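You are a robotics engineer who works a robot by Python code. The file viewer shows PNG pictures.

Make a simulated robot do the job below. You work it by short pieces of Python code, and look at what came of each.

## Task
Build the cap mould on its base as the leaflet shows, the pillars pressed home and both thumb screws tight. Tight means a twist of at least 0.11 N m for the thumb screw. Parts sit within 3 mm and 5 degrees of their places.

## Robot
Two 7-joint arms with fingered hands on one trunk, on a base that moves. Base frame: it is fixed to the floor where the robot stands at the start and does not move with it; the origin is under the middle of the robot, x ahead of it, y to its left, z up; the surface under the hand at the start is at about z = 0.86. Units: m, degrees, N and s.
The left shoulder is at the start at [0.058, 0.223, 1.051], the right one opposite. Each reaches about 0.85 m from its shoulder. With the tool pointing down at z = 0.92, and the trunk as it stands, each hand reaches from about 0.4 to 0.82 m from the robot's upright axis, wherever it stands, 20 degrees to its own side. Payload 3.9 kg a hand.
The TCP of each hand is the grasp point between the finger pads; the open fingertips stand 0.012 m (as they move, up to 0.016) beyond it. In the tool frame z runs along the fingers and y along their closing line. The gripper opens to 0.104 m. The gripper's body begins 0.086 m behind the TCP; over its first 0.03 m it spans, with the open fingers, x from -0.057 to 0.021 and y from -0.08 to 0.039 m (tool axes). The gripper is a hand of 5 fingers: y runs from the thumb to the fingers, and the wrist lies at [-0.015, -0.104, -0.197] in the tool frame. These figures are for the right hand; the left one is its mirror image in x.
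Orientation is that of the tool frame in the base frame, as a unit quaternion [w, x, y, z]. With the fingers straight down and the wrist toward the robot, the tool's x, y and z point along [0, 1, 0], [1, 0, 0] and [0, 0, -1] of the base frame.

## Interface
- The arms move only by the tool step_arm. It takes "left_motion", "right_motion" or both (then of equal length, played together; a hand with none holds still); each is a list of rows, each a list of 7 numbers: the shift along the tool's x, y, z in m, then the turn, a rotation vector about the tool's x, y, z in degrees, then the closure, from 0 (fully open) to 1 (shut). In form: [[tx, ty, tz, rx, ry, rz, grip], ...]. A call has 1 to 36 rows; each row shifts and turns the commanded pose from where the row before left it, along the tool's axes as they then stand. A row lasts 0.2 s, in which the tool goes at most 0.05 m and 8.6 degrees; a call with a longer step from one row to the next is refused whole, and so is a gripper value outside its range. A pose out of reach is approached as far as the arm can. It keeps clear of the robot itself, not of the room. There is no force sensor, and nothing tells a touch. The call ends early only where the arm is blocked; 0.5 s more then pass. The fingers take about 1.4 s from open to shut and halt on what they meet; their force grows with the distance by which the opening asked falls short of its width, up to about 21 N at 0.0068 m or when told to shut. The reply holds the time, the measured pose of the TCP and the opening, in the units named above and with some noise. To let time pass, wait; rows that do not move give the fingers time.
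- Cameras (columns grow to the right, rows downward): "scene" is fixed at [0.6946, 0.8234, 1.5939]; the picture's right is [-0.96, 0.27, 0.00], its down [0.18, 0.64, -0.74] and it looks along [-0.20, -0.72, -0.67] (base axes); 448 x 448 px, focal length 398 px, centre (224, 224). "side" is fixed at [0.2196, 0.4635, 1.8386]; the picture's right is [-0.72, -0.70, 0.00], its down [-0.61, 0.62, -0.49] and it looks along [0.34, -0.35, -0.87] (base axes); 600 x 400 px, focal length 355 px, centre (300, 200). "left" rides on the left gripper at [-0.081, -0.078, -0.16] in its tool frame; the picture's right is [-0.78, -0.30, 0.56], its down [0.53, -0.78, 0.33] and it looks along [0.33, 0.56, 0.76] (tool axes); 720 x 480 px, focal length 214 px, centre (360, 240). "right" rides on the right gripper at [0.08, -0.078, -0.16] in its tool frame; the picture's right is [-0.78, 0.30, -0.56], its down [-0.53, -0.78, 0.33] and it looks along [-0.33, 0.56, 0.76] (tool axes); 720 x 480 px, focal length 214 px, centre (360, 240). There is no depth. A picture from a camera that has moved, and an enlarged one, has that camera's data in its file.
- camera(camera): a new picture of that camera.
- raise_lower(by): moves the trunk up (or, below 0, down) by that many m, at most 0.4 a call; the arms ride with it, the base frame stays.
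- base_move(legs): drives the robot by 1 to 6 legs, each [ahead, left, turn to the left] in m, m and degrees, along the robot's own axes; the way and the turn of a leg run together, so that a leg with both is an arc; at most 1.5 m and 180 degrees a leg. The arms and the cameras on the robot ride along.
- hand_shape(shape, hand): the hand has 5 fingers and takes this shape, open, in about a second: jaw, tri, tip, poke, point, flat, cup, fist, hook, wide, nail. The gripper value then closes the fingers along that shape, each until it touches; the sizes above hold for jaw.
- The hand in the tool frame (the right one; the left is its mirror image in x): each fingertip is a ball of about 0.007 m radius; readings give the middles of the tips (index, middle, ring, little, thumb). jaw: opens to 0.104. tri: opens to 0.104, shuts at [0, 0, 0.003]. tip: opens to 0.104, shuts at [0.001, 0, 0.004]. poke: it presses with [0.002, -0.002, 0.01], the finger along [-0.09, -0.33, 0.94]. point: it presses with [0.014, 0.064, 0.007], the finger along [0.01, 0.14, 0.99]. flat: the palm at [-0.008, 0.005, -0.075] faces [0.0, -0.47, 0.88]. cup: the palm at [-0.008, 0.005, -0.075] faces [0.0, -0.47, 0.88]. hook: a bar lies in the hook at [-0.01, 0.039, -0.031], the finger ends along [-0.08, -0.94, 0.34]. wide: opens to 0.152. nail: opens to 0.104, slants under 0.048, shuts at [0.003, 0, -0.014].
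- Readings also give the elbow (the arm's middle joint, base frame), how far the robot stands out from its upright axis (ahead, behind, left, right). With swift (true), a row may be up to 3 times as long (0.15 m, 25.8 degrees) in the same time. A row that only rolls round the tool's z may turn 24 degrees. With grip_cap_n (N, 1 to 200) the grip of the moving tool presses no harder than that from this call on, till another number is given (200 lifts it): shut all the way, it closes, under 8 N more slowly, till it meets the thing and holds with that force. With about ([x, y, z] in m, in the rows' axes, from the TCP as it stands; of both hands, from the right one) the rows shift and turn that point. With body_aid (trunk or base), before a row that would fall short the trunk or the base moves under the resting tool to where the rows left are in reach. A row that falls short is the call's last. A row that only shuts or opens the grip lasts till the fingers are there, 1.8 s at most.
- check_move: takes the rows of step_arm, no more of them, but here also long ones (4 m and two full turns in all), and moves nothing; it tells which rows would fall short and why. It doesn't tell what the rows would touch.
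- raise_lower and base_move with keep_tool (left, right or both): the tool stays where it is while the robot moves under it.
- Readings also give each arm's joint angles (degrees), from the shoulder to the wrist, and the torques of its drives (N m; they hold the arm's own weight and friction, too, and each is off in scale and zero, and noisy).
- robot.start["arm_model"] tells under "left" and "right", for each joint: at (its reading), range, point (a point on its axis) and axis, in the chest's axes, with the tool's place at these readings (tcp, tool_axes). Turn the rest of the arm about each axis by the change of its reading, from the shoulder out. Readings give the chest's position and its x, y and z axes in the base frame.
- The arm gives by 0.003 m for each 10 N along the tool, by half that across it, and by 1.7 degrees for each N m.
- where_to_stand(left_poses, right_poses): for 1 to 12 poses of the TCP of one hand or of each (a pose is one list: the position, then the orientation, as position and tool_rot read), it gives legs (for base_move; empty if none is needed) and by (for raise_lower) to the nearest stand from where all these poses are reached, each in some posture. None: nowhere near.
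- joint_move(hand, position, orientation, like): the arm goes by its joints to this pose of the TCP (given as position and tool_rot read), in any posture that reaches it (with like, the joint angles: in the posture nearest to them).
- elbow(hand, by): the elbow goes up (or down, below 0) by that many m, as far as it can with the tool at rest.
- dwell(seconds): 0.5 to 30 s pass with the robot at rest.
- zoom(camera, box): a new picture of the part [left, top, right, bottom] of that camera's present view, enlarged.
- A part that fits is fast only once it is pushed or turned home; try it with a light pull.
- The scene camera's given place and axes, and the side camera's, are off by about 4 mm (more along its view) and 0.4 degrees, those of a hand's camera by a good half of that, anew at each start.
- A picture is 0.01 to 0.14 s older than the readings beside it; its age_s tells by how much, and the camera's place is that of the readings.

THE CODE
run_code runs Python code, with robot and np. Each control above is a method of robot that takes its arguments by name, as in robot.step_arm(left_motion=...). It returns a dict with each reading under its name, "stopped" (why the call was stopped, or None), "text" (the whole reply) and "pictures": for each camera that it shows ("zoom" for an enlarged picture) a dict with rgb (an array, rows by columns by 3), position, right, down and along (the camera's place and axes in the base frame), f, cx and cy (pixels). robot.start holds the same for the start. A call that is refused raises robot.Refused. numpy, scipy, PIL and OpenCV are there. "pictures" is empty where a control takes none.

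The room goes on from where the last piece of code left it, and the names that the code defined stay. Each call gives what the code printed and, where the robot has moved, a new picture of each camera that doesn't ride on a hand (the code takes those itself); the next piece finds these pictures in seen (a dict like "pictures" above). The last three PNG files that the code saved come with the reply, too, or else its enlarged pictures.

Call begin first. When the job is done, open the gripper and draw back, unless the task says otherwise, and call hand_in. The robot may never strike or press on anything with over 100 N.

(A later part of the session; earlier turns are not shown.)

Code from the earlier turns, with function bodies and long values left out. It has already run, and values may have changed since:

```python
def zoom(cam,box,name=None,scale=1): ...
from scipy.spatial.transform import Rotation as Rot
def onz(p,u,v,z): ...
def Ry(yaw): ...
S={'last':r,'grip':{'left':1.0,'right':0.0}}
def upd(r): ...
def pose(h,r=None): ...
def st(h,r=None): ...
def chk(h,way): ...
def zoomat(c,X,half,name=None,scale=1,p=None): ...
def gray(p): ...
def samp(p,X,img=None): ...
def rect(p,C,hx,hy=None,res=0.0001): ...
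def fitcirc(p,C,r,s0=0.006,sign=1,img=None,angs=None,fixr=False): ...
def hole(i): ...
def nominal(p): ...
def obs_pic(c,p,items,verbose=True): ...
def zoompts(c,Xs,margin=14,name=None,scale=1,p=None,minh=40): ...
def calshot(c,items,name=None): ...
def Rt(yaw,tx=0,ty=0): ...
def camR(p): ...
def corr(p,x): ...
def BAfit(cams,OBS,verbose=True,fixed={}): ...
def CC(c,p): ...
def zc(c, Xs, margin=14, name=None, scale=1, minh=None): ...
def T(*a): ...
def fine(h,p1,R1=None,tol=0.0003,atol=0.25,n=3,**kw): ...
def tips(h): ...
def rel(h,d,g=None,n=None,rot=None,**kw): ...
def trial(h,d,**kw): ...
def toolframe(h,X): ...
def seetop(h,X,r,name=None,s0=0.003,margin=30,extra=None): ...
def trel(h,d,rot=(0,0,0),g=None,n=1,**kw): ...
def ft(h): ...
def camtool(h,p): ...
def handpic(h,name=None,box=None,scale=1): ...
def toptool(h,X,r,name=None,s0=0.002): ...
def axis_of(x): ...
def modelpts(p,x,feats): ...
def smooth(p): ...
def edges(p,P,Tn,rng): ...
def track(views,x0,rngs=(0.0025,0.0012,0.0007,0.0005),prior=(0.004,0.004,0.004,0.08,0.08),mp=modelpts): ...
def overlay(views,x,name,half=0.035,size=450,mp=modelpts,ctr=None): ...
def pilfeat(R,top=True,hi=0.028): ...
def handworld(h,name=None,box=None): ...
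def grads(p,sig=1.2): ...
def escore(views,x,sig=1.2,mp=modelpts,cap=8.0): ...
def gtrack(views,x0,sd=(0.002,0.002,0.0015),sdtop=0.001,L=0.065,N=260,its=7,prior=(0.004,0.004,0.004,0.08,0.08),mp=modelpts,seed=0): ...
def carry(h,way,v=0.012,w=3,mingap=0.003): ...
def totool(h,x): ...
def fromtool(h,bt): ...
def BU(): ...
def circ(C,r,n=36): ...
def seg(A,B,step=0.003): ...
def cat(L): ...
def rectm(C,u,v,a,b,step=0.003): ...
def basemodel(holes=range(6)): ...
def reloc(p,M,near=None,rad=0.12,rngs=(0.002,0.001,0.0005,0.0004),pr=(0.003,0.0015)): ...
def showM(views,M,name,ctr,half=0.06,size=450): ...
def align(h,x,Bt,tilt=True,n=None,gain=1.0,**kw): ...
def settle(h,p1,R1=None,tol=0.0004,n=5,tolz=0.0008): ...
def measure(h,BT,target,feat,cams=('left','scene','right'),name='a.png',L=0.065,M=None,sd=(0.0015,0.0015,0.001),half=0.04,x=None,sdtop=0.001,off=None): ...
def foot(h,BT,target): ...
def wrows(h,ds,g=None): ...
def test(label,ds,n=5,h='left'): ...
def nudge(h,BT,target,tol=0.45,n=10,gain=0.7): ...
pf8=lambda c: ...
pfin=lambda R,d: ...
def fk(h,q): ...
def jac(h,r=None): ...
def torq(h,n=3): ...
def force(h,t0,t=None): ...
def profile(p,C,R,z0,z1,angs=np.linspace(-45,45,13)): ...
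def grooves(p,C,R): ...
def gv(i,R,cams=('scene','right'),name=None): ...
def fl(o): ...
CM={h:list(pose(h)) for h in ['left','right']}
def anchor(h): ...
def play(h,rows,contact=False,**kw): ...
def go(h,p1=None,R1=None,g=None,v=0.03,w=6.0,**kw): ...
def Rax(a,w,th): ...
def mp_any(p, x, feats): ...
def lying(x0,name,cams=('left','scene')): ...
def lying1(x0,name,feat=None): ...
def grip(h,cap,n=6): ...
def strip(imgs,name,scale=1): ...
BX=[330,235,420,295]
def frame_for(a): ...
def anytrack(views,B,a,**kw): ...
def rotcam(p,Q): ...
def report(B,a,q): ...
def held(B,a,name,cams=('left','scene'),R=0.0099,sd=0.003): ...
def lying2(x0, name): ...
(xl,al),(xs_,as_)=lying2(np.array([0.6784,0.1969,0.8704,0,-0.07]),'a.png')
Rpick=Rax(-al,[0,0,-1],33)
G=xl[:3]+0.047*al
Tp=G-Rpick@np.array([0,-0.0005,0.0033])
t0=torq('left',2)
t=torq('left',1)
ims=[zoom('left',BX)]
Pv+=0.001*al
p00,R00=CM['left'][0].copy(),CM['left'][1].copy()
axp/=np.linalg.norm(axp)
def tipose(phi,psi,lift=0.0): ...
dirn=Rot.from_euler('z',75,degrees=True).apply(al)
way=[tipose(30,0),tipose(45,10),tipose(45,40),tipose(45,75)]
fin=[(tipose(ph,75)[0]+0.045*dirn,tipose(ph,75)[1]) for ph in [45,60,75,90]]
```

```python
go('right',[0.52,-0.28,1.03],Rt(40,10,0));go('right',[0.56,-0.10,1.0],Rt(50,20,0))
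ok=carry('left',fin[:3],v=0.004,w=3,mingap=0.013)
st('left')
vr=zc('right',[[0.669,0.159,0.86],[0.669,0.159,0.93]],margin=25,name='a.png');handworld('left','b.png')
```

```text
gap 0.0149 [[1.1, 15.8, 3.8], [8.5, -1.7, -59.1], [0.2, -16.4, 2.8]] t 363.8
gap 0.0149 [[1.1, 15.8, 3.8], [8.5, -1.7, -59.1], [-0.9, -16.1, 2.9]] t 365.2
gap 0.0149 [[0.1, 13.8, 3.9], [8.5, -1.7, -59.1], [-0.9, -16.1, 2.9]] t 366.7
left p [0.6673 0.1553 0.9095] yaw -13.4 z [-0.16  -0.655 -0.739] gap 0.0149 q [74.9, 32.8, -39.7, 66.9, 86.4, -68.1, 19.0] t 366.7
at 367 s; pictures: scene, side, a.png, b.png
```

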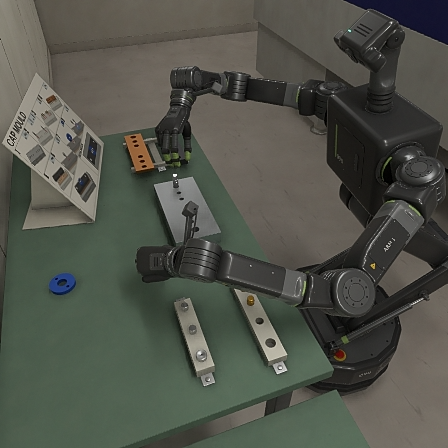

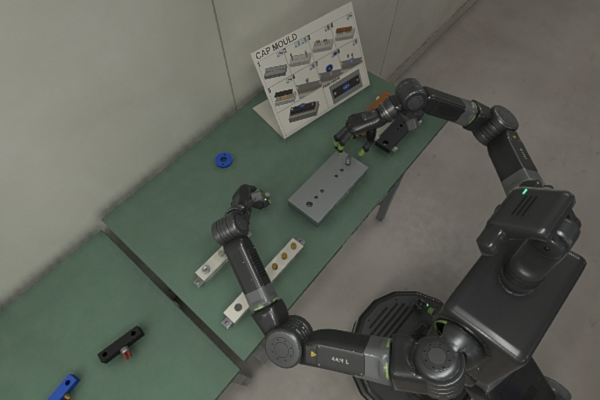

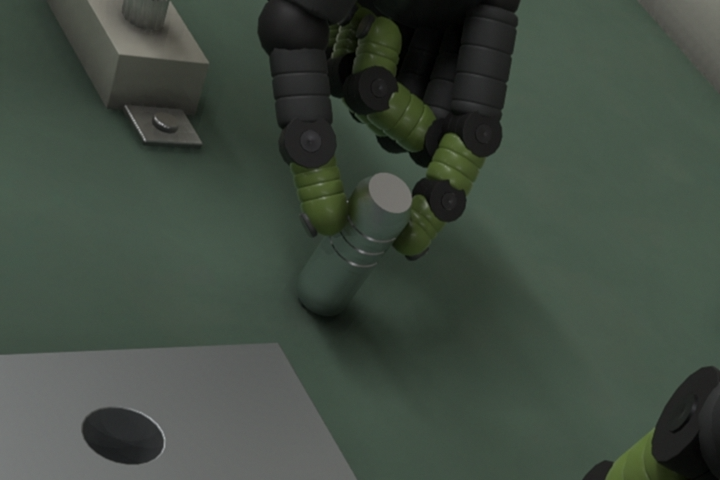

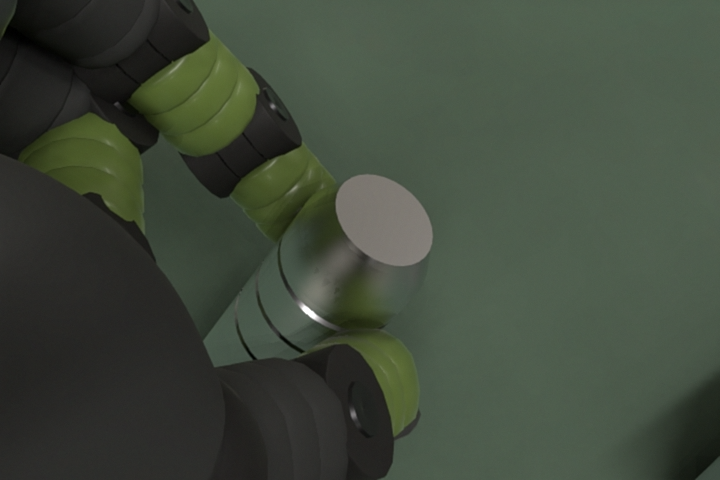

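```python
vl=handworld('left')
topX,e=T((vr,389,193,1),(vl,384,220,1));print(topX,e)
footX=onz(vr,322,296,0.8635);print(footX,np.linalg.norm(topX-footX))
def held(B,a,name,cams=('left','right'),R=0.0099,sd=0.002):
    views=[];Q=frame_for(a)
    for c in cams:
        v=zc(c,[B,B+0.065*a],margin=25 if c in('left','right') else 10)
        if c=='right':v=reloc(v,basemodel())
        views.append((rotcam(v,Q),[('sil',0.025,0.053,R),('arc',0.065,0.0075,0,353)] if c=='left' else [('sil',0.002,0.035,R),('arc',0.001,R,-80,80),('arc',0.065,0.0075,0,353)]))
    x,q=gtrack(views,np.array([*(Q.T@B),0,0]),sd=(sd,sd,0.002),sdtop=sd*0.7,N=300,its=9);overlay(views,x,name,0.05,600)
    B=Q@x[:3];a=Q@axis_of(x)
    return B,a,report(B,a,q)
a=(topX-footX)/np.linalg.norm(topX-footX)
B,a,BT=held(topX-0.065*a,a,'a.png')
```

```text
[0.6666 0.1493 0.9248] [1.23 1.23]
[0.6686 0.1682 0.8635] 0.06419994931987147
foot [0.672  0.1703 0.8636] axis [-0.061 -0.335  0.94 ] ['86/104', '51/138'] tool foot [42.5  1.3 23.4] tool axis [-0.885  0.013 -0.466] theta 27.8
 tips along [46.8 68.5 47.7] across [-2.5 57.1 -2.1] radial [12.1 57.3 18.2]
at 367 s; pictures: a.png
```

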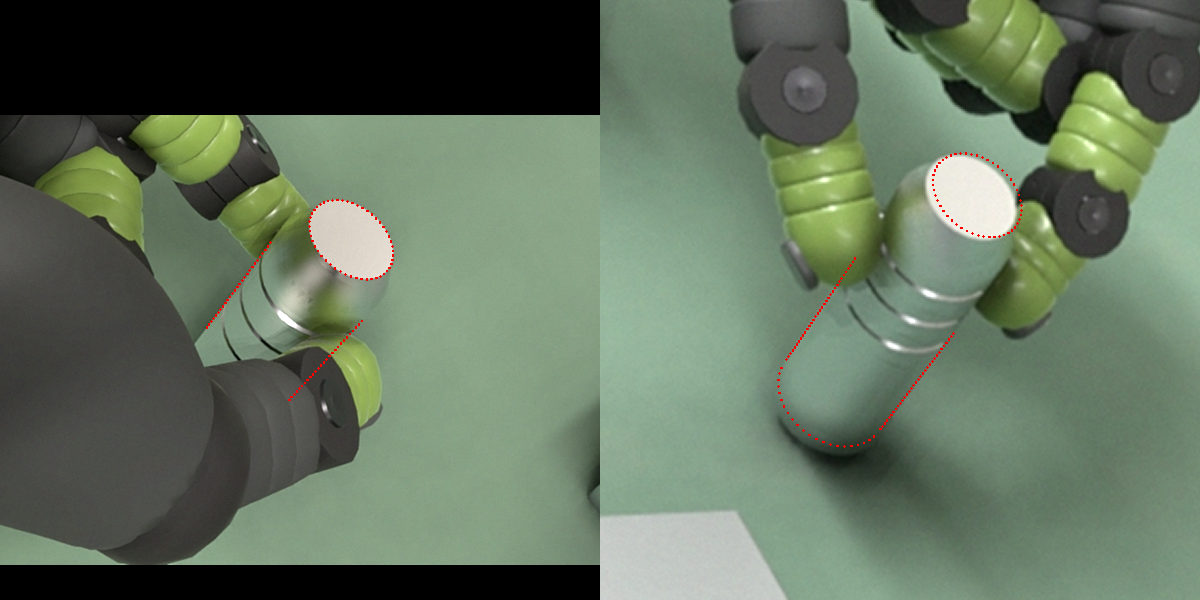

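```python
a=np.array([-0.045,-0.315,0.948]);a/=np.linalg.norm(a)
rv=np.cross(a,[0,0,1.0]);ang=np.arcsin(np.linalg.norm(rv));rv/=np.linalg.norm(rv)
piv=np.array([0.6695,0.1605,0.8605])
p,R=CM['left'];pin=p+R@np.array([0,0,0.0033])
for f in [0.5,1.0]:
    Q=Rot.from_rotvec(rv*ang*f).as_matrix();Qh=Rot.from_rotvec(rv*np.radians(14)*f).as_matrix()
    R1=Qh@R;p1=piv+Q@(pin-piv)-R1@np.array([0,0,0.0033])
    go('left',p1,R1,v=0.003,w=2.5);ft('left')
st('left')
vr=zc('right',[[0.669,0.169,0.86],[0.669,0.169,0.93]],margin=25,name='b.png')
B,a,BT=held(np.array([0.671,0.169,0.8607]),np.array([0,0,1.0]),'a.png')
```

```text
gap 0.0149 [[0.1, 13.8, 3.9], [8.5, -1.7, -59.1], [-0.9, -16.1, 2.9]] t 367.6
gap 0.0149 [[0.1, 13.8, 3.9], [8.5, -1.7, -59.1], [-0.9, -16.1, 2.9]] t 368.6
left p [0.6698 0.1706 0.9091] yaw -13.2 z [-0.177 -0.808 -0.561] gap 0.0149 q [70.4, 32.6, -33.5, 60.6, 97.9, -66.7, 12.1] t 368.6
foot [0.6706 0.1706 0.8605] axis [-0.009 -0.023  1.   ] ['81/104', '65/138'] tool foot [40.3 -0.3 27.1] tool axis [-0.841  0.017 -0.541] theta 32.7
 tips along [46.6 73.4 47.5] across [-2.2 55.3 -1.9] radial [13.4 55.4 16.8]
at 369 s; pictures: scene, side, b.png, a.png
```

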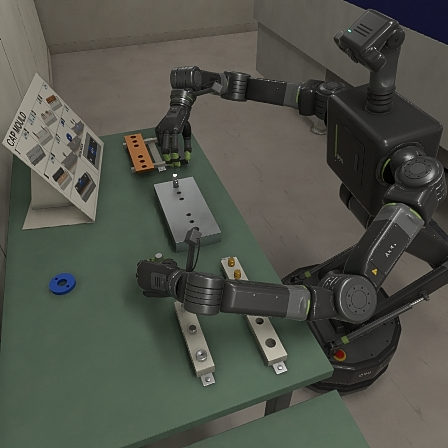

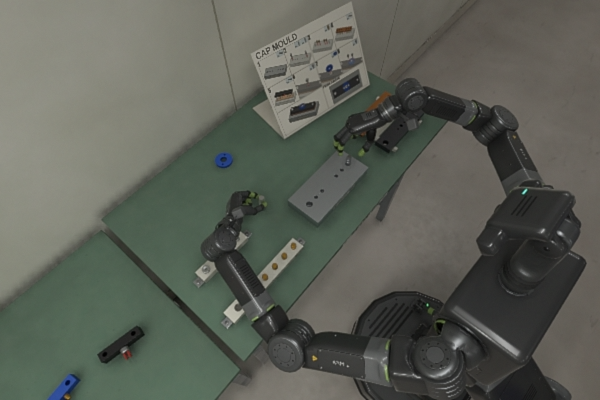

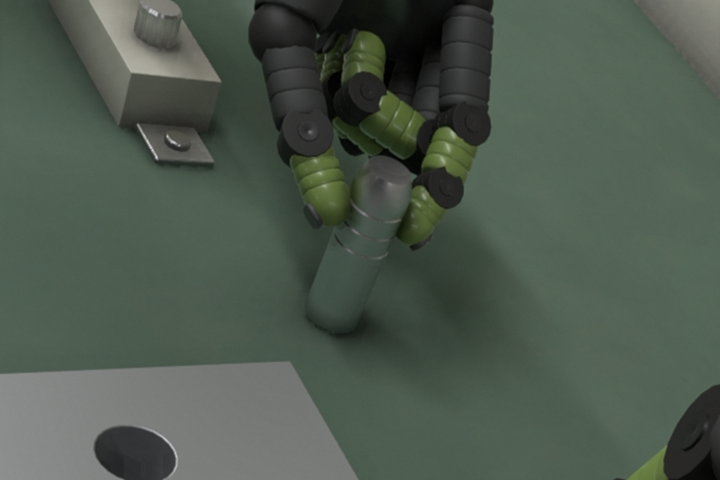

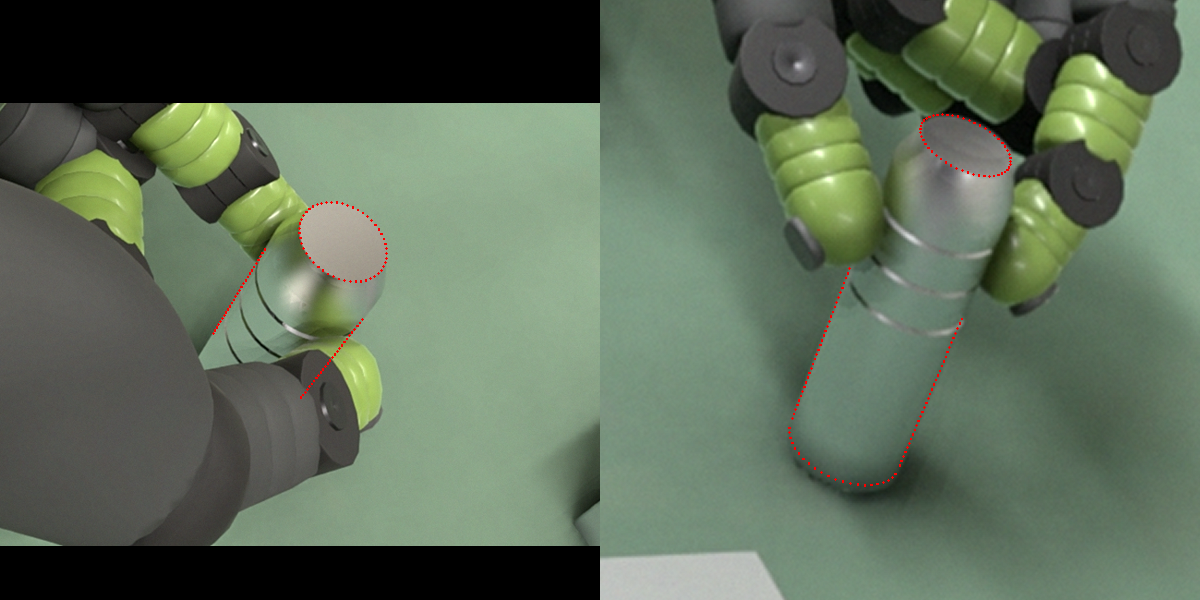

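```python
trel('left',[0,0,0],g=0.62);upd(robot.dwell(seconds=1));ft('left')
rel('left',[0.004,0.018,0.02],n=4);rel('left',[0,0.01,0.05],n=4);anchor('left')
go('left',[0.671,0.171,0.99],-25)
upd(robot.hand_shape(shape='tri',hand='left'));S['grip']['left']=0.0
go('left',[0.671,0.171,0.945],-25,g=0.6,v=0.012);st('left')
c,z=seetop('left',[0.671,0.1705,0.9257],0.0075,'a.png',s0=0.004)
vr=zc('right',[[0.669,0.169,0.86],[0.669,0.169,0.95]],margin=25,name='b.png')
```

```text
gap 0.0374 [[-0.1, 27.1, 4.2], [8.8, -4.3, -46.4], [0.1, -28.3, 2.6]] t 372.0
left p [0.6725 0.1703 0.9468] yaw -25.4 z [ 0.    -0.004 -1.   ] gap 0.0444 q [91.3, 30.7, -56.0, 72.7, 66.6, -78.9, 9.7] t 379.2
top [0.6705 0.1696 0.9257] r 7.50 q 0.93 tool [-1.4 -1.6 21.1]
at 379 s; pictures: scene, side, a.png, b.png
```

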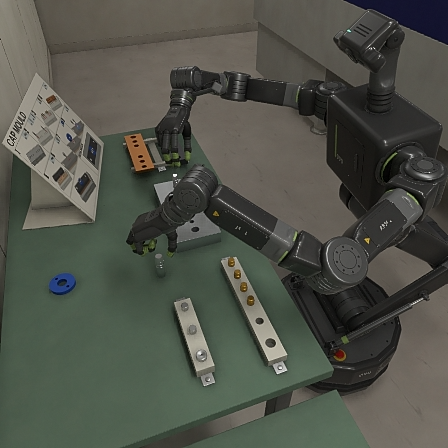

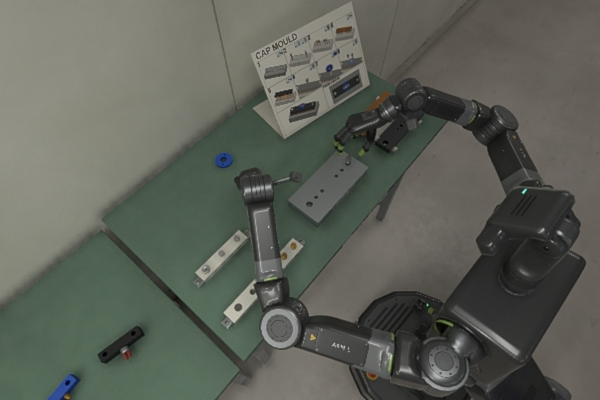

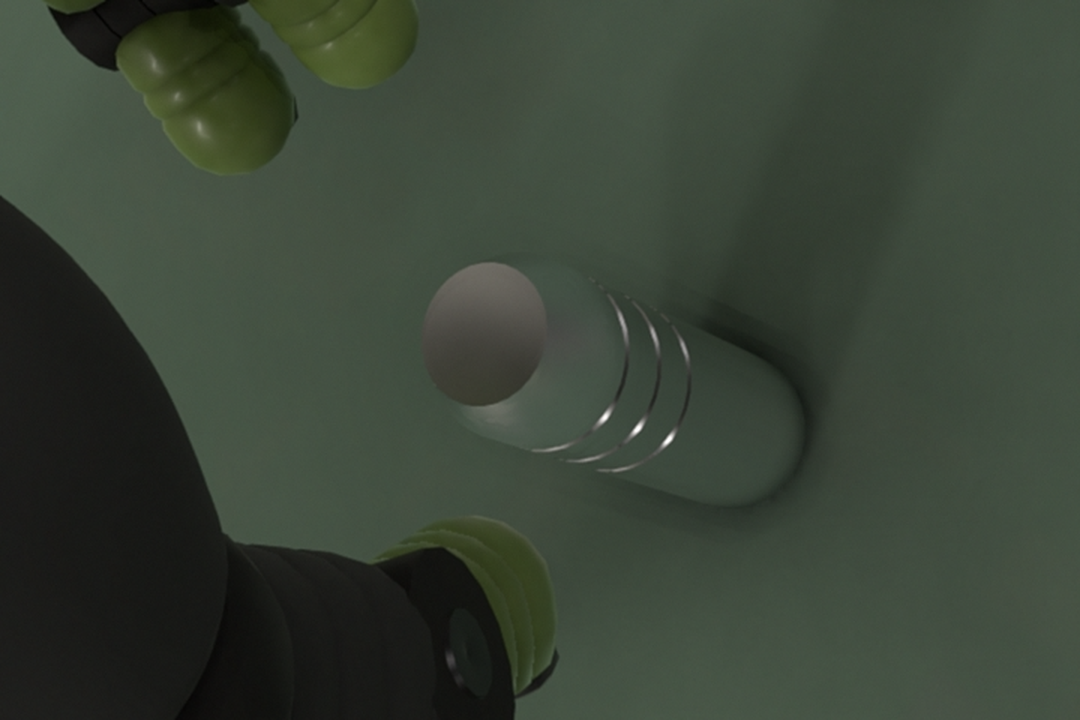

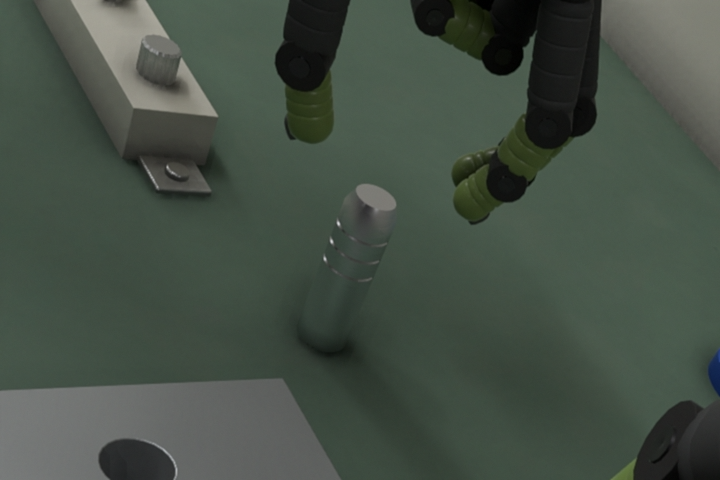

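```python
def center(h,c,r,want,tol=0.0006,n=5,name='a.png',s0=0.003):
    for i in range(n):
        c,z=seetop(h,c,r,name,s0=s0);e=toolframe(h,c)-np.array(want)
        if np.linalg.norm(e[:2])<tol and abs(e[2])<0.0013:break
        if abs(e[2])<0.0008:e[2]=0
        if i<n-1:trel(h,e*0.8)
    return c
want=np.array([0.0008,0.0018,-0.0175])
go('left',c-Ry(-25)@want,-25,v=0.006,g=0.65)
c=center('left',c,0.0075,want)
grip('left',6)
ct,q=toptool('left',want,0.0075,'b.png')
rel('left',[0,0,0.003],n=2,contact=True)
for i in range(3):
    upd(robot.dwell(seconds=3));ct,q=toptool('left',ct,0.0075,'c.png')
```

```text
top [0.672  0.1685 0.9257] r 7.48 q 0.94 tool [  0.7   3.6 -16.8]
top [0.67   0.1677 0.9257] r 7.38 q 0.97 tool [ -0.2   0.1 -15.4]
top [0.6707 0.1676 0.9257] r 7.41 q 0.96 tool [  1.    2.  -17.7]
gaps [0.0121, 0.0114, 0.0115]
gap 0.0115 [[-8.4, 11.7, 4.0], [9.9, 9.9, 4.9], [-0.5, -18.2, 2.4]] t 385.7
fixed z [  0.99  -1.02 -17.5 ] r 7.569 q 0.99 scaled [  0.3  -1.7 -18.7] gap 0.0115 [[-8.4, 11.7, 4.0], [9.9, 9.9, 4.9], [-0.5, -18.2, 2.4]] t 385.7
fixed z [  1.    -1.35 -17.5 ] r 7.527 q 0.97 scaled [  0.7  -1.6 -18. ] gap 0.0111 [[-9.5, 9.8, 4.0], [7.9, 10.1, 3.9], [0.1, -18.0, 2.1]] t 389.4
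fixed z [  0.73  -1.8  -17.5 ] r 7.582 q 0.90 scaled [ -0.1  -2.6 -19. ] gap 0.0108 [[-9.5, 9.8, 4.0], [9.5, 8.4, 3.4], [0.1, -18.0, 2.1]] t 392.4
fixed z [  0.73  -1.81 -17.5 ] r 7.579 q 0.90 scaled [ -0.1  -2.6 -18.9] gap 0.0108 [[-9.5, 9.8, 4.0], [9.5, 8.4, 3.4], [0.1, -18.0, 2.1]] t 395.4
at 395 s; pictures: scene, side, a.png, b.png, c.png
```

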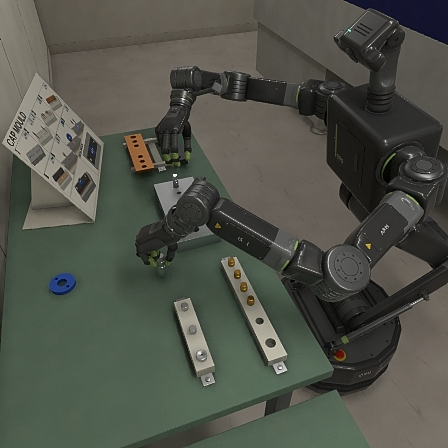

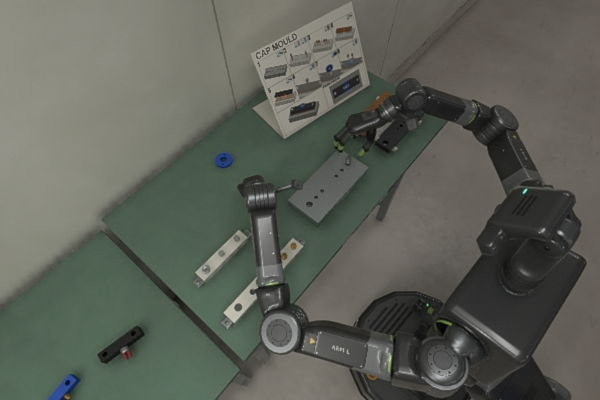

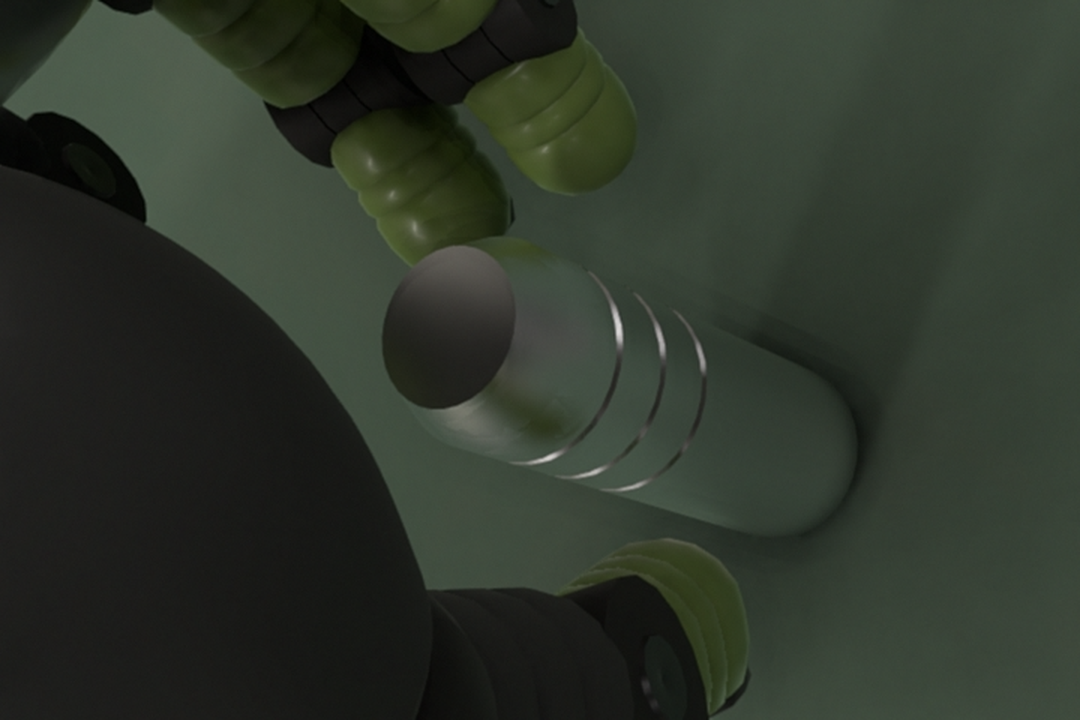

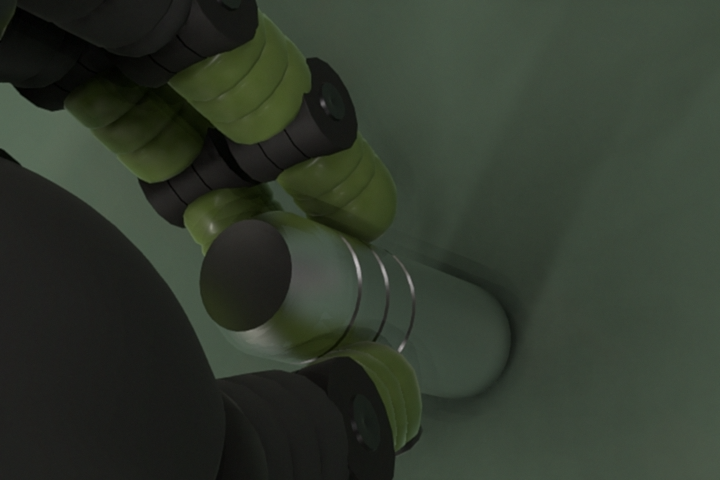

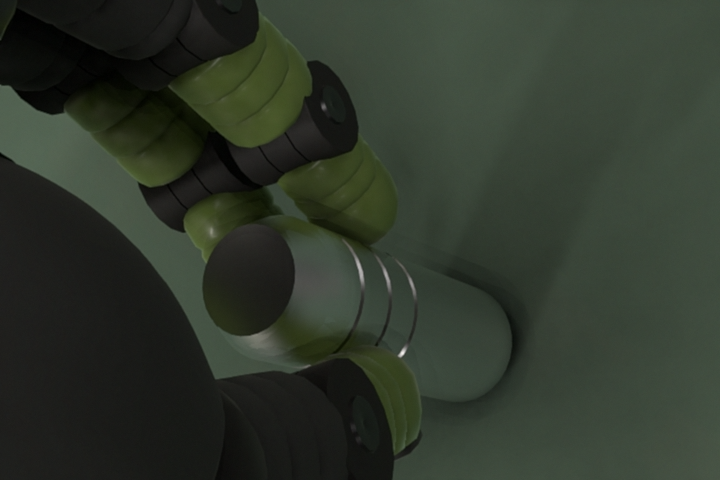

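```python
go('right',[0.57,-0.16,1.0],Rt(30,15,0))
h0=hole(0);anchor('left');p=CM['left'][0]
ok=carry('left',[([p[0],p[1],0.956],-25),([0.62,0.12,0.956],-25),([h0[0]+0.001,h0[1],0.955],-25)],v=0.008,mingap=0.007)
pf10=lambda c:pilfeat(0.00995,c!='scene',0.028 if c=='left' else 0.02 if c=='scene' else 0.033)
BT=(np.array([0.0005,0.001,0.047]),np.array([0,-0.04,-1.0]))
x,BT=measure('left',BT,h0,pf10,sd=(0.002,0.002,0.001),sdtop=0.0015)
```

```text
gap 0.0108 [[-9.5, 9.8, 4.0], [9.5, 8.4, 3.4], [0.1, -18.0, 2.1]] t 398.5
gap 0.0107 [[-9.5, 9.8, 4.0], [9.5, 8.4, 3.4], [0.1, -18.0, 2.1]] t 400.8
gap 0.0107 [[-9.5, 9.8, 4.0], [9.5, 8.4, 3.4], [0.1, -18.0, 2.1]] t 403.2
off [ 1.3   1.92 12.03] tilt [-2.4  0.1] ['109/124', '45/58', '93/134'] [[-1.1, 1.2, 0.5], [0.6, 3.0, 3.2], [-0.2, -0.5, 0.0]] ['118/160', '150/238', '136/157'] in tool [ 2.5 -0.5 47.1]
at 403 s; pictures: scene, side, a.png
```

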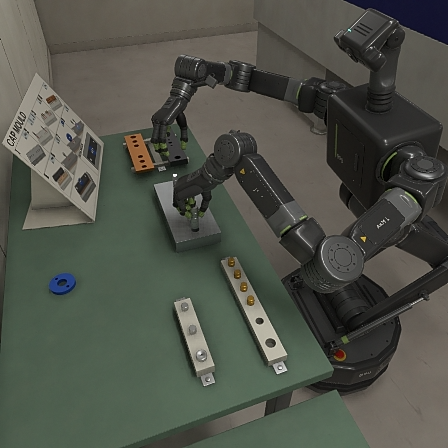

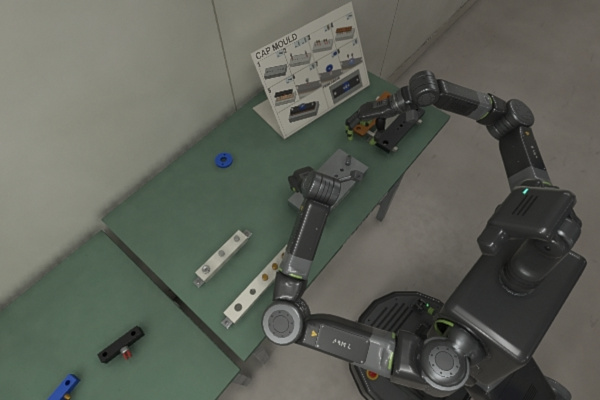

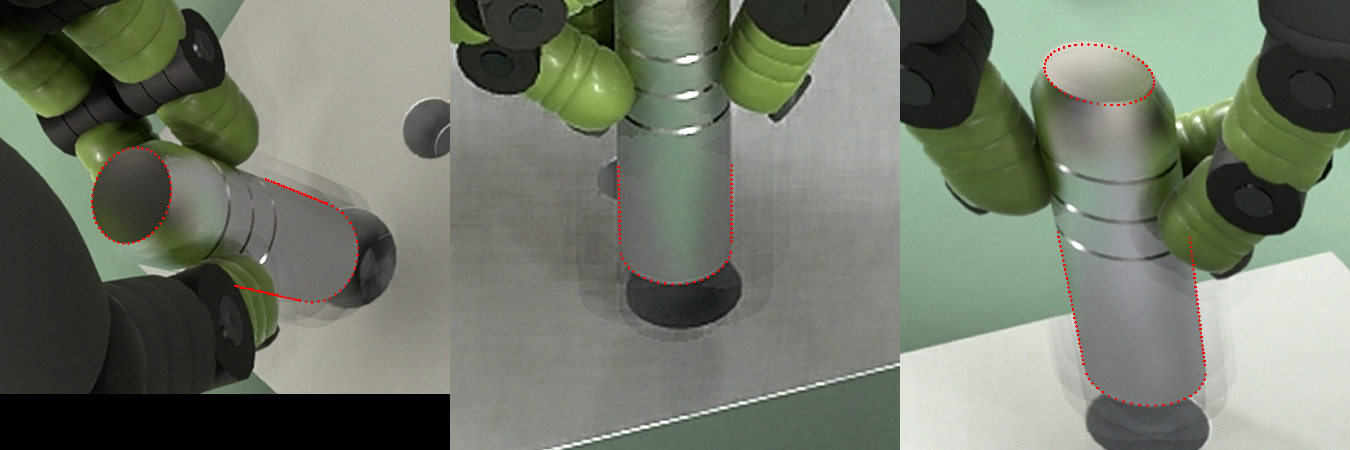

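```python
align('left',x,h0+[0,0,0.0035]);nudge('left',BT,h0,n=4)
x,BT=measure('left',BT,h0,pf10,sd=(0.001,0.001,0.0005),sdtop=0.0007,name='a.png')
if nudge('left',BT,h0,tol=0.55):
    e=foot('left',BT,h0);t0=np.array(S['last']['left_joint torques'])
    rel('left',[0,0,-(e[2]+5)*1e-3],n=3,contact=True);print(foot('left',BT,h0),force('left',t0).round(1));ft('left')
    x,BT2=measure('left',BT,h0,pfin(0.00995,0.005),sd=(0.001,0.001,0.002),name='b.png')
```

```text
nudge [[1.2, 1.6, 5.4], [-0.1, 1.7, 4.1], [-0.0, -0.2, 4.6]]
off [-1.51 -1.64  4.14] tilt [0.2 0.6] ['100/124', '41/58', '92/134'] [[-0.3, 0.3, -0.2], [0.6, 2.9, 3.1], [-0.2, -0.5, -0.1]] ['108/161', '148/238', '121/155'] in tool [ 0.6 -1.2 47.5]
  nudge [[-1.5, -1.6, 4.1], [-1.1, 0.0, 4.8], [0.1, -1.2, 3.4], [0.2, -1.1, 3.3], [0.7, 1.0, 5.0], [0.7, -0.7, 3.6], [0.9, -0.9, 4.0], [-0.2, 1.0, 5.2], [-0.3, 1.0, 5.2], [-0.2, 0.9, 5.0], [-1.1, -0.8, 4.7]]
at 410 s; pictures: scene, side, a.png
```

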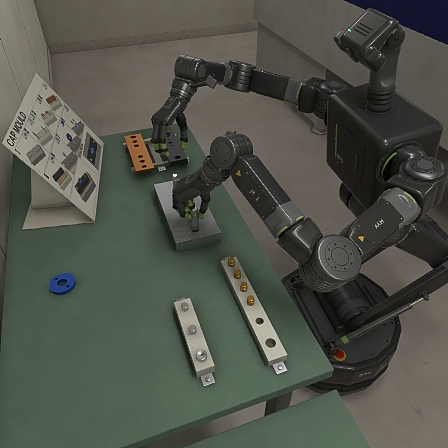

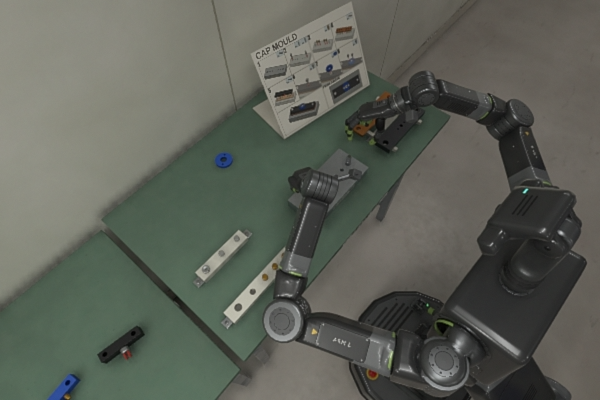

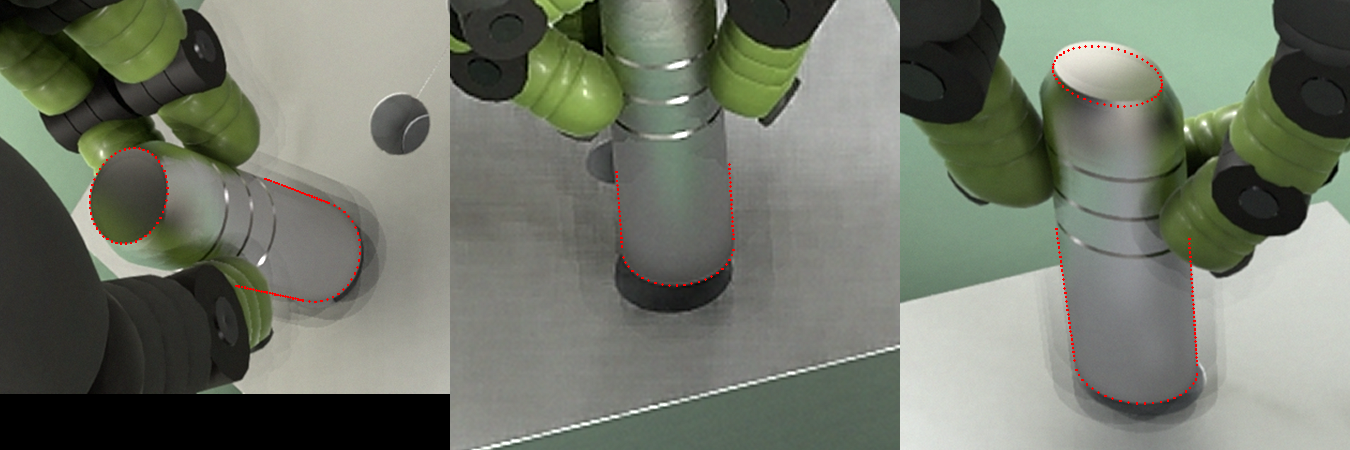

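```python
def footc(h,BT,target): return (CM[h][0]+CM[h][1]@BT[0]-target)*1e3
def aim(h,BT,target,z,w=0.6):
    e=w*footc(h,BT,target)+(1-w)*foot(h,BT,target);rel(h,np.array([-e[0],-e[1],z-e[2]])*1e-3);print('  aim',foot(h,BT,target).round(1),footc(h,BT,target).round(1))
aim('left',BT,h0,2.5)
x,BT=measure('left',BT,h0,pf10,sd=(0.0008,0.0008,0.0004),sdtop=0.0007,name='a.png')
e=foot('left',BT,h0);t0=np.array(S['last']['left_joint torques'])
if np.linalg.norm(e[:2])<1.5:
    rel('left',[-e[0]*0.5e-3,-e[1]*0.5e-3,-(e[2]+4)*1e-3],n=3,contact=True);print(foot('left',BT,h0),force('left',t0).round(1));ft('left')
    x,BT2=measure('left',BT,h0,pfin(0.00995,0.005),sd=(0.001,0.001,0.002),name='b.png')
```

```text
aim [0.8 0.8 1.4] [0.4 0.2 2.2]
off [-0.47  0.07  2.91] tilt [-0.1  0.7] ['101/124', '23/58', '106/134'] [[-1.8, -0.3, -0.2], [0.6, 2.9, 3.1], [-1.5, 0.7, -0.9]] ['110/158', '151/238', '121/155'] in tool [-0.6 -2.  46.1]
[-0.5698 -1.5316 -3.4851] [-0.6  0.3  0.9]
gap 0.0097 [[-9.5, 9.8, 4.0], [7.6, 10.3, 3.9], [0.4, -18.2, 3.0]] t 412.1
off [-1.18 -2.8  -3.49] tilt [1.4 2.2] ['59/100', '42/100', '65/100'] [[-1.4, 0.4, 2.1], [0.6, 2.9, 3.1], [-1.5, 0.7, -0.8]] ['100/159', '159/238', '129/167'] in tool [-2.1 -2.  46.1]
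at 412 s; pictures: scene, side, a.png, b.png
```

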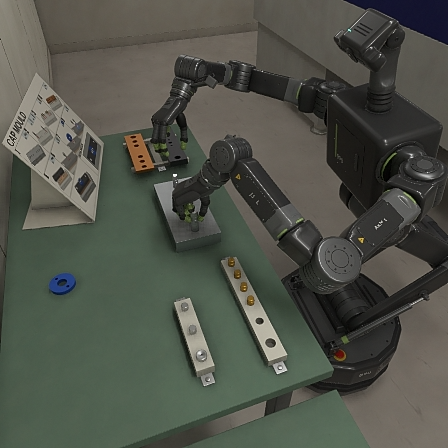

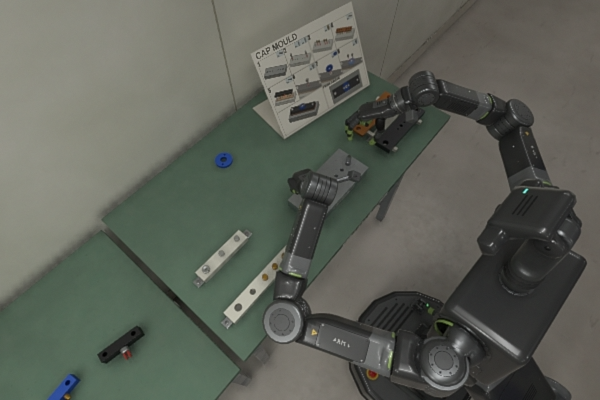

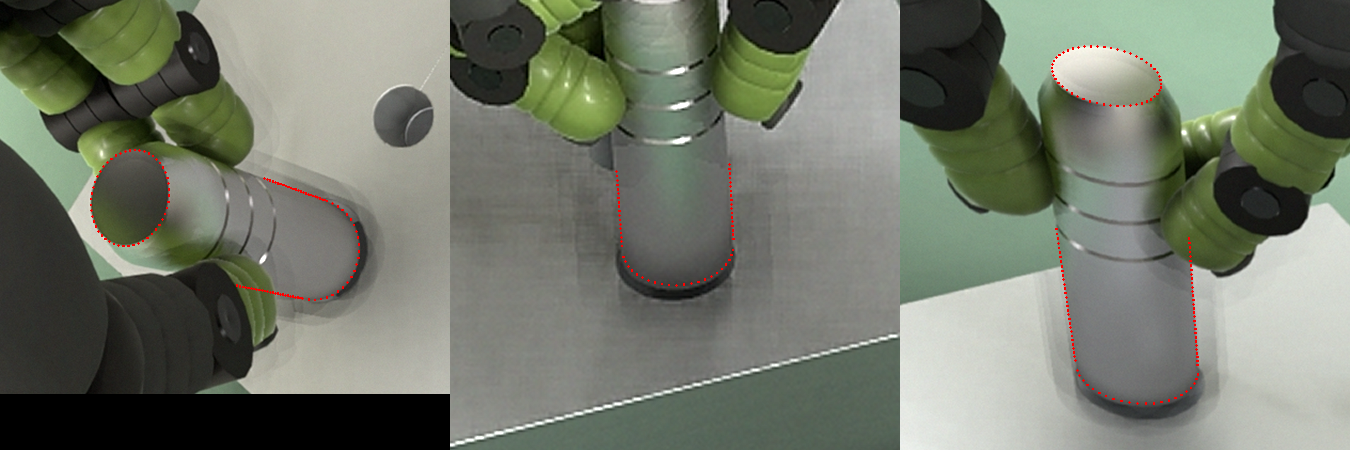

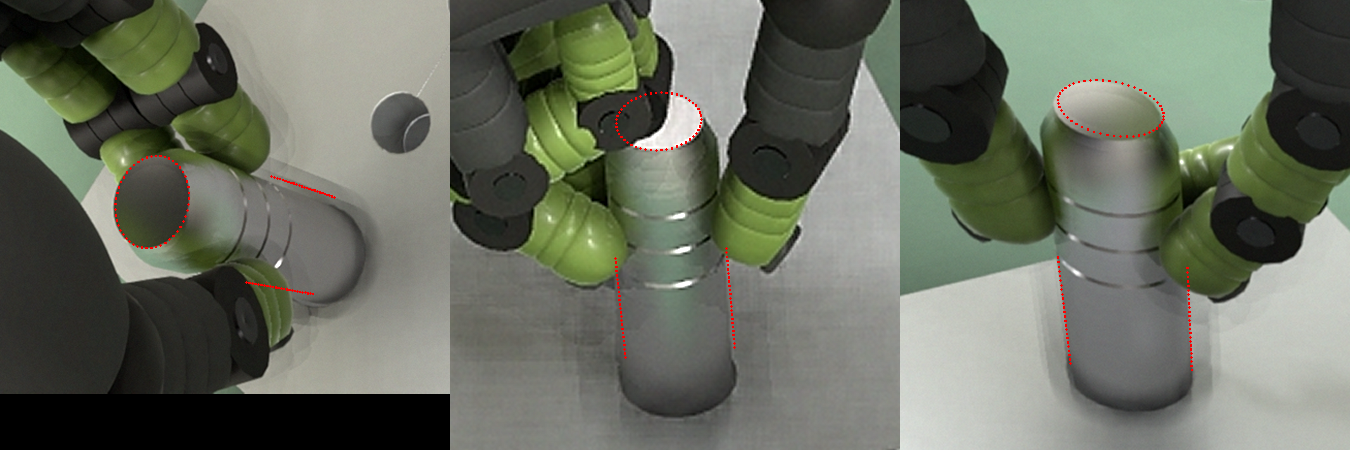

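```python
for d in [10,17,22,25,27]:
    e=foot('left',BT,h0);ec=footc('left',BT,h0)
    rel('left',[-(e[0]+ec[0])*0.25e-3,-(e[1]+ec[1])*0.25e-3,-(ec[2]+d)*1e-3],n=3,contact=True);t=torq('left',1);F=force('left',t0,t)
    print(foot('left',BT,h0).round(1),F.round(1),end=' ');ft('left')
    if F[2]<-7:break
print(fl(gv(0,0.01,name='a.png')))
```

```text
[  0.1  -0.6 -10.1] [-1.   0.7  1.4] gap 0.0097 [[-8.5, 11.1, 4.8], [8.8, 10.0, 4.0], [-1.2, -18.2, 2.5]] t 413.5
[  0.   -0.9 -16.1] [-0.8  0.8  1.4] gap 0.0097 [[-8.5, 11.1, 4.8], [8.8, 10.0, 4.0], [-1.2, -18.2, 2.5]] t 414.9
[  0.5  -0.5 -23. ] [-0.5  0.5  1.2] gap 0.0096 [[-8.5, 11.1, 4.8], [6.9, 9.2, 4.2], [-1.2, -18.2, 2.5]] t 416.4
[  0.8  -1.  -24.5] [-1.2  0.5 -2. ] gap 0.0127 [[-8.5, 11.1, 4.8], [6.9, 9.2, 4.2], [-2.2, -17.4, 2.7]] t 417.8
[  0.9  -1.4 -24.4] [-1.2  0.6 -4.6] gap 0.0126 [[-8.6, 9.8, 4.6], [6.9, 9.2, 4.2], [-0.7, -18.1, 2.8]] t 419.2
[[11.3, 19.35, 27.35], [10.85, 18.55, 26.8]]
at 419 s; pictures: scene, side, a.png
```

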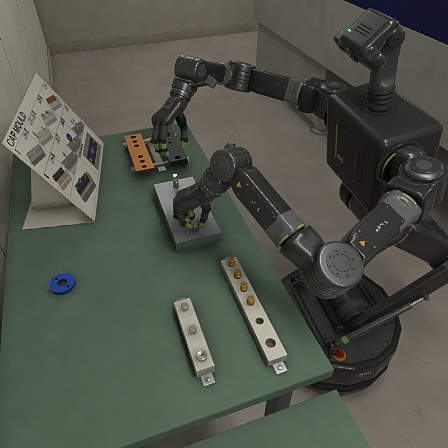

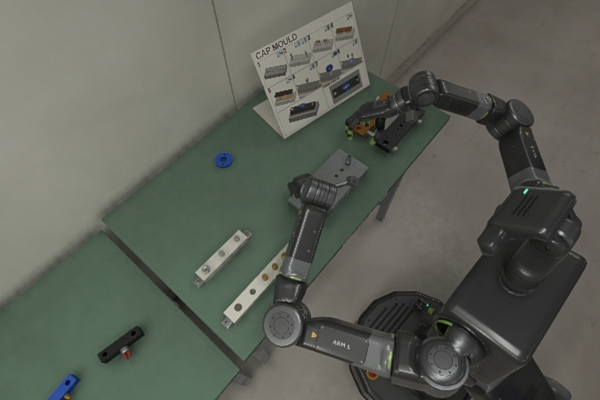

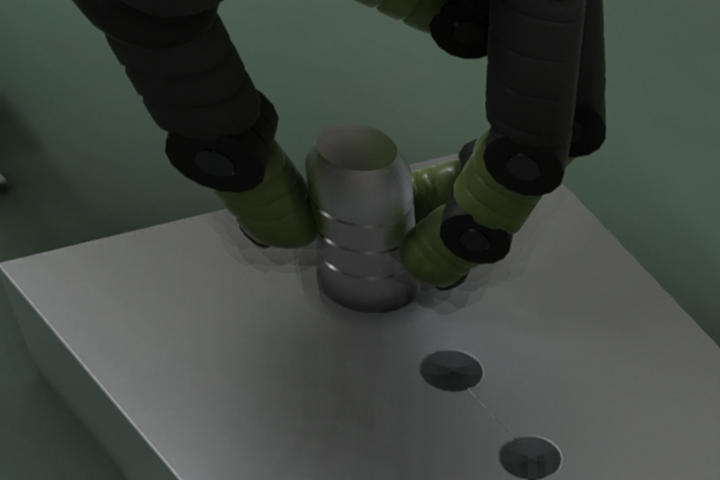

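```python
for i in range(3):
    rel('left',[0,0,0.0025],contact=True);t=torq('left',1);print(foot('left',BT,h0).round(1),force('left',t0,t).round(1),fl(gv(0,0.01,name='a.png')));ft('left')
```

```text
[  0.8  -1.2 -24.1] [-0.3  1.8 -1.3] [[11.3, 19.35, 27.35], [10.8, 18.6, 26.8]]
gap 0.012 [[-9.1, 11.0, 4.7], [6.9, 9.2, 4.2], [-0.7, -18.1, 2.8]] t 420.1
[ -0.8  -1.  -24.2] [-1.   0.5  5.1] [[11.3, 19.35, 27.35], [10.9, 18.6, 26.85]]
gap 0.0117 [[-9.1, 11.0, 4.7], [6.9, 9.2, 4.2], [-0.7, -18.1, 2.8]] t 421.5
[  0.   -0.4 -20.9] [-0.5 -0.7  5.1] [[11.3, 19.35, 27.35], [10.85, 18.35, 26.65]]
gap 0.0114 [[-9.1, 11.0, 4.7], [6.9, 9.2, 4.2], [-0.4, -18.1, 2.6]] t 422.6
at 423 s; pictures: scene, side, a.png
```

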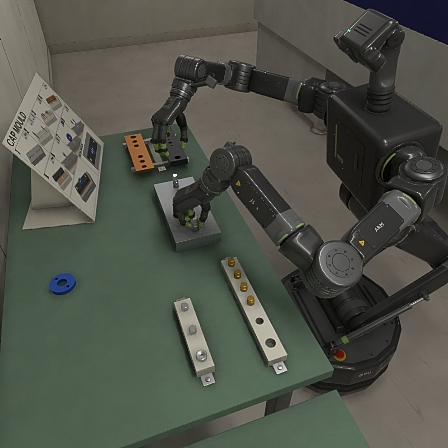

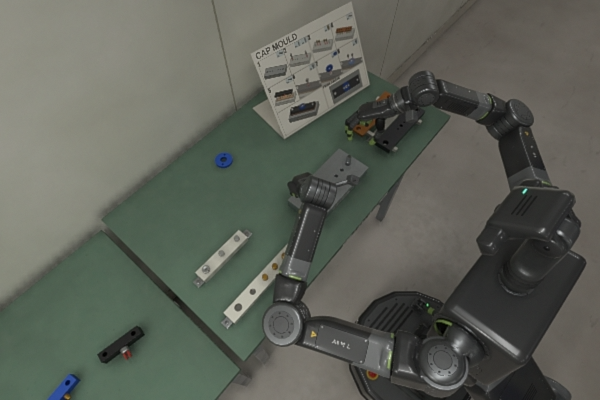

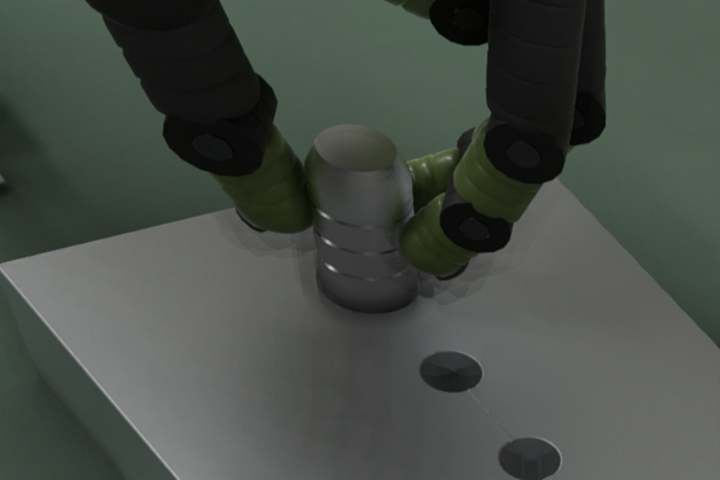

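```python
trel('left',[0,0,0],g=0.62,contact=True);rel('left',[0,0,0.06],n=5);anchor('left')
print('before',fl(gv(0,0.01)))
upd(robot.hand_shape(shape='poke',hand='left'));S['grip']['left']=0.0
def press(h,top,R,Fmax=33,step=0.004,nmax=12,off=(0.0012,0,0),cb=None):
    tp=np.array([-0.002 if h=='left' else 0.002,0.0003,0.0105])
    P=top-R@tp+np.array(off)
    go(h,P+[0,0,0.015],R,v=0.012);go(h,P+[0,0,0.003],R,v=0.005);upd(robot.dwell(seconds=0.5));t0=torq(h,1)
    print('tip',((tips(h)[0]-top)*1e3).round(1));tip0=np.array(S['last'][h+'_fingertips'][0]);z0=CM[h][0][2]
    for i in range(nmax):
        rel(h,[0,0,-step],n=2,contact=True);t=torq(h,1);F=force(h,t0,t);tp=np.array(S['last'][h+'_fingertips'][0])
        print(((tips(h)[0]-top)*1e3).round(1),F.round(1),cb() if cb else '')
        if F[2]<-Fmax or S['last']['stopped'] or np.linalg.norm(tp-tip0)>0.005:break
    rel(h,[0,0,z0-CM[h][0][2]],n=5,contact=True);rel(h,[0,0,0.02],n=2);anchor(h)
press('left',h0+[0,0,0.0405],Ry(-25),cb=lambda:fl(gv(0,0.01,cams=('scene',))))
print('after',fl(gv(0,0.01,name='a.png')),fl(gv(5,0.008,cams=('scene',))))
```

```text
before [[11.3, 19.4, 27.5], [10.95, 19.0, 27.1]]
tip [ 1.9 -1.3 11.9]
[ 1.  -0.8  6.5] [-0.1  0.8 -2.8] [[11.25, 19.3, 27.3]]
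[ 1.1 -0.9  7.6] [-0.4  0.9 -7.4] [[11.25, 19.3, 27.35]]
[ 1.7 -0.2  7.8] [ -1.1   0.8 -13.8] [[11.3, 19.3, 27.35]]
[ 1.7 -0.5  6. ] [  0.    0.1 -20.6] [[11.3, 19.35, 27.35]]
[ 1.6 -0.3  5.7] [  0.9  -0.8 -26.2] [[11.3, 19.35, 27.4]]
[ 1.5 -0.3  5.7] [  1.3  -1.5 -31.3] [[11.3, 19.35, 27.4]]
[-0.1  0.9  6.4] [  1.   -1.5 -36.8] [[11.3, 19.35, 27.4]]
after [[11.3, 19.4, 27.5], [10.95, 18.95, 27.0]] [[4.0, 8.65, 27.3]]
at 442 s; pictures: scene, side, a.png
```

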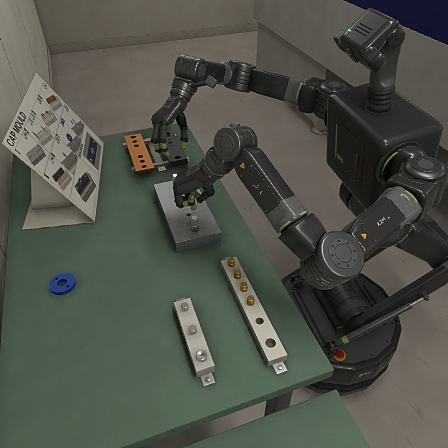

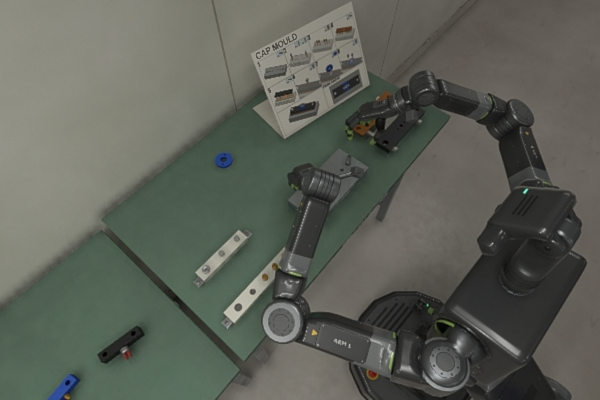

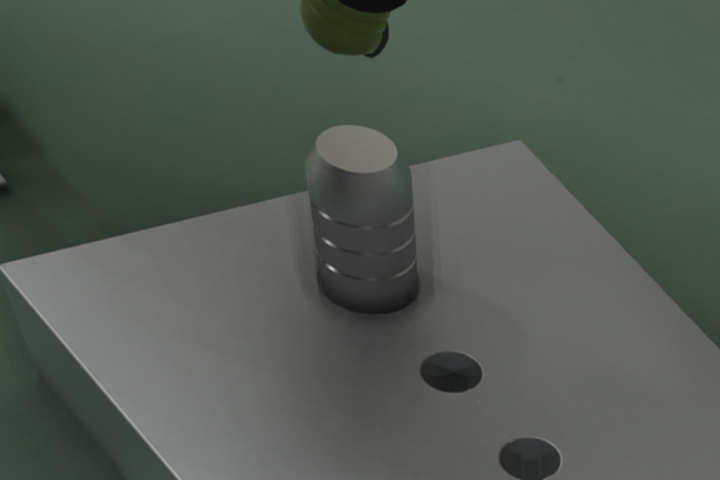

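```python
go('left',[0.53,0.15,0.98],-25)
upd(robot.hand_shape(shape='tri',hand='left'));S['grip']['left']=0.0
go('left',[0.503,0.198,0.925],-25,g=0.68,v=0.015);st('left')
vl=zc('left',[[0.503,0.198,0.896],[0.503,0.198,0.875]],margin=25,name='a.png',scale=1.5)
vr=zc('right',[[0.503,0.198,0.896],[0.503,0.198,0.875]],margin=10,name='b.png',scale=1.5)
vs=zc('scene',[[0.497,0.28,0.896]],name='c.png',scale=2)
```

```text
left p [0.5034 0.1978 0.9235] yaw -25.1 z [-0.003 -0.002 -1.   ] gap 0.0327 q [80.3, 54.5, -51.7, 117.0, 70.3, -83.1, 30.4] t 446.1
at 446 s; pictures: scene, side, a.png, b.png, c.png
```

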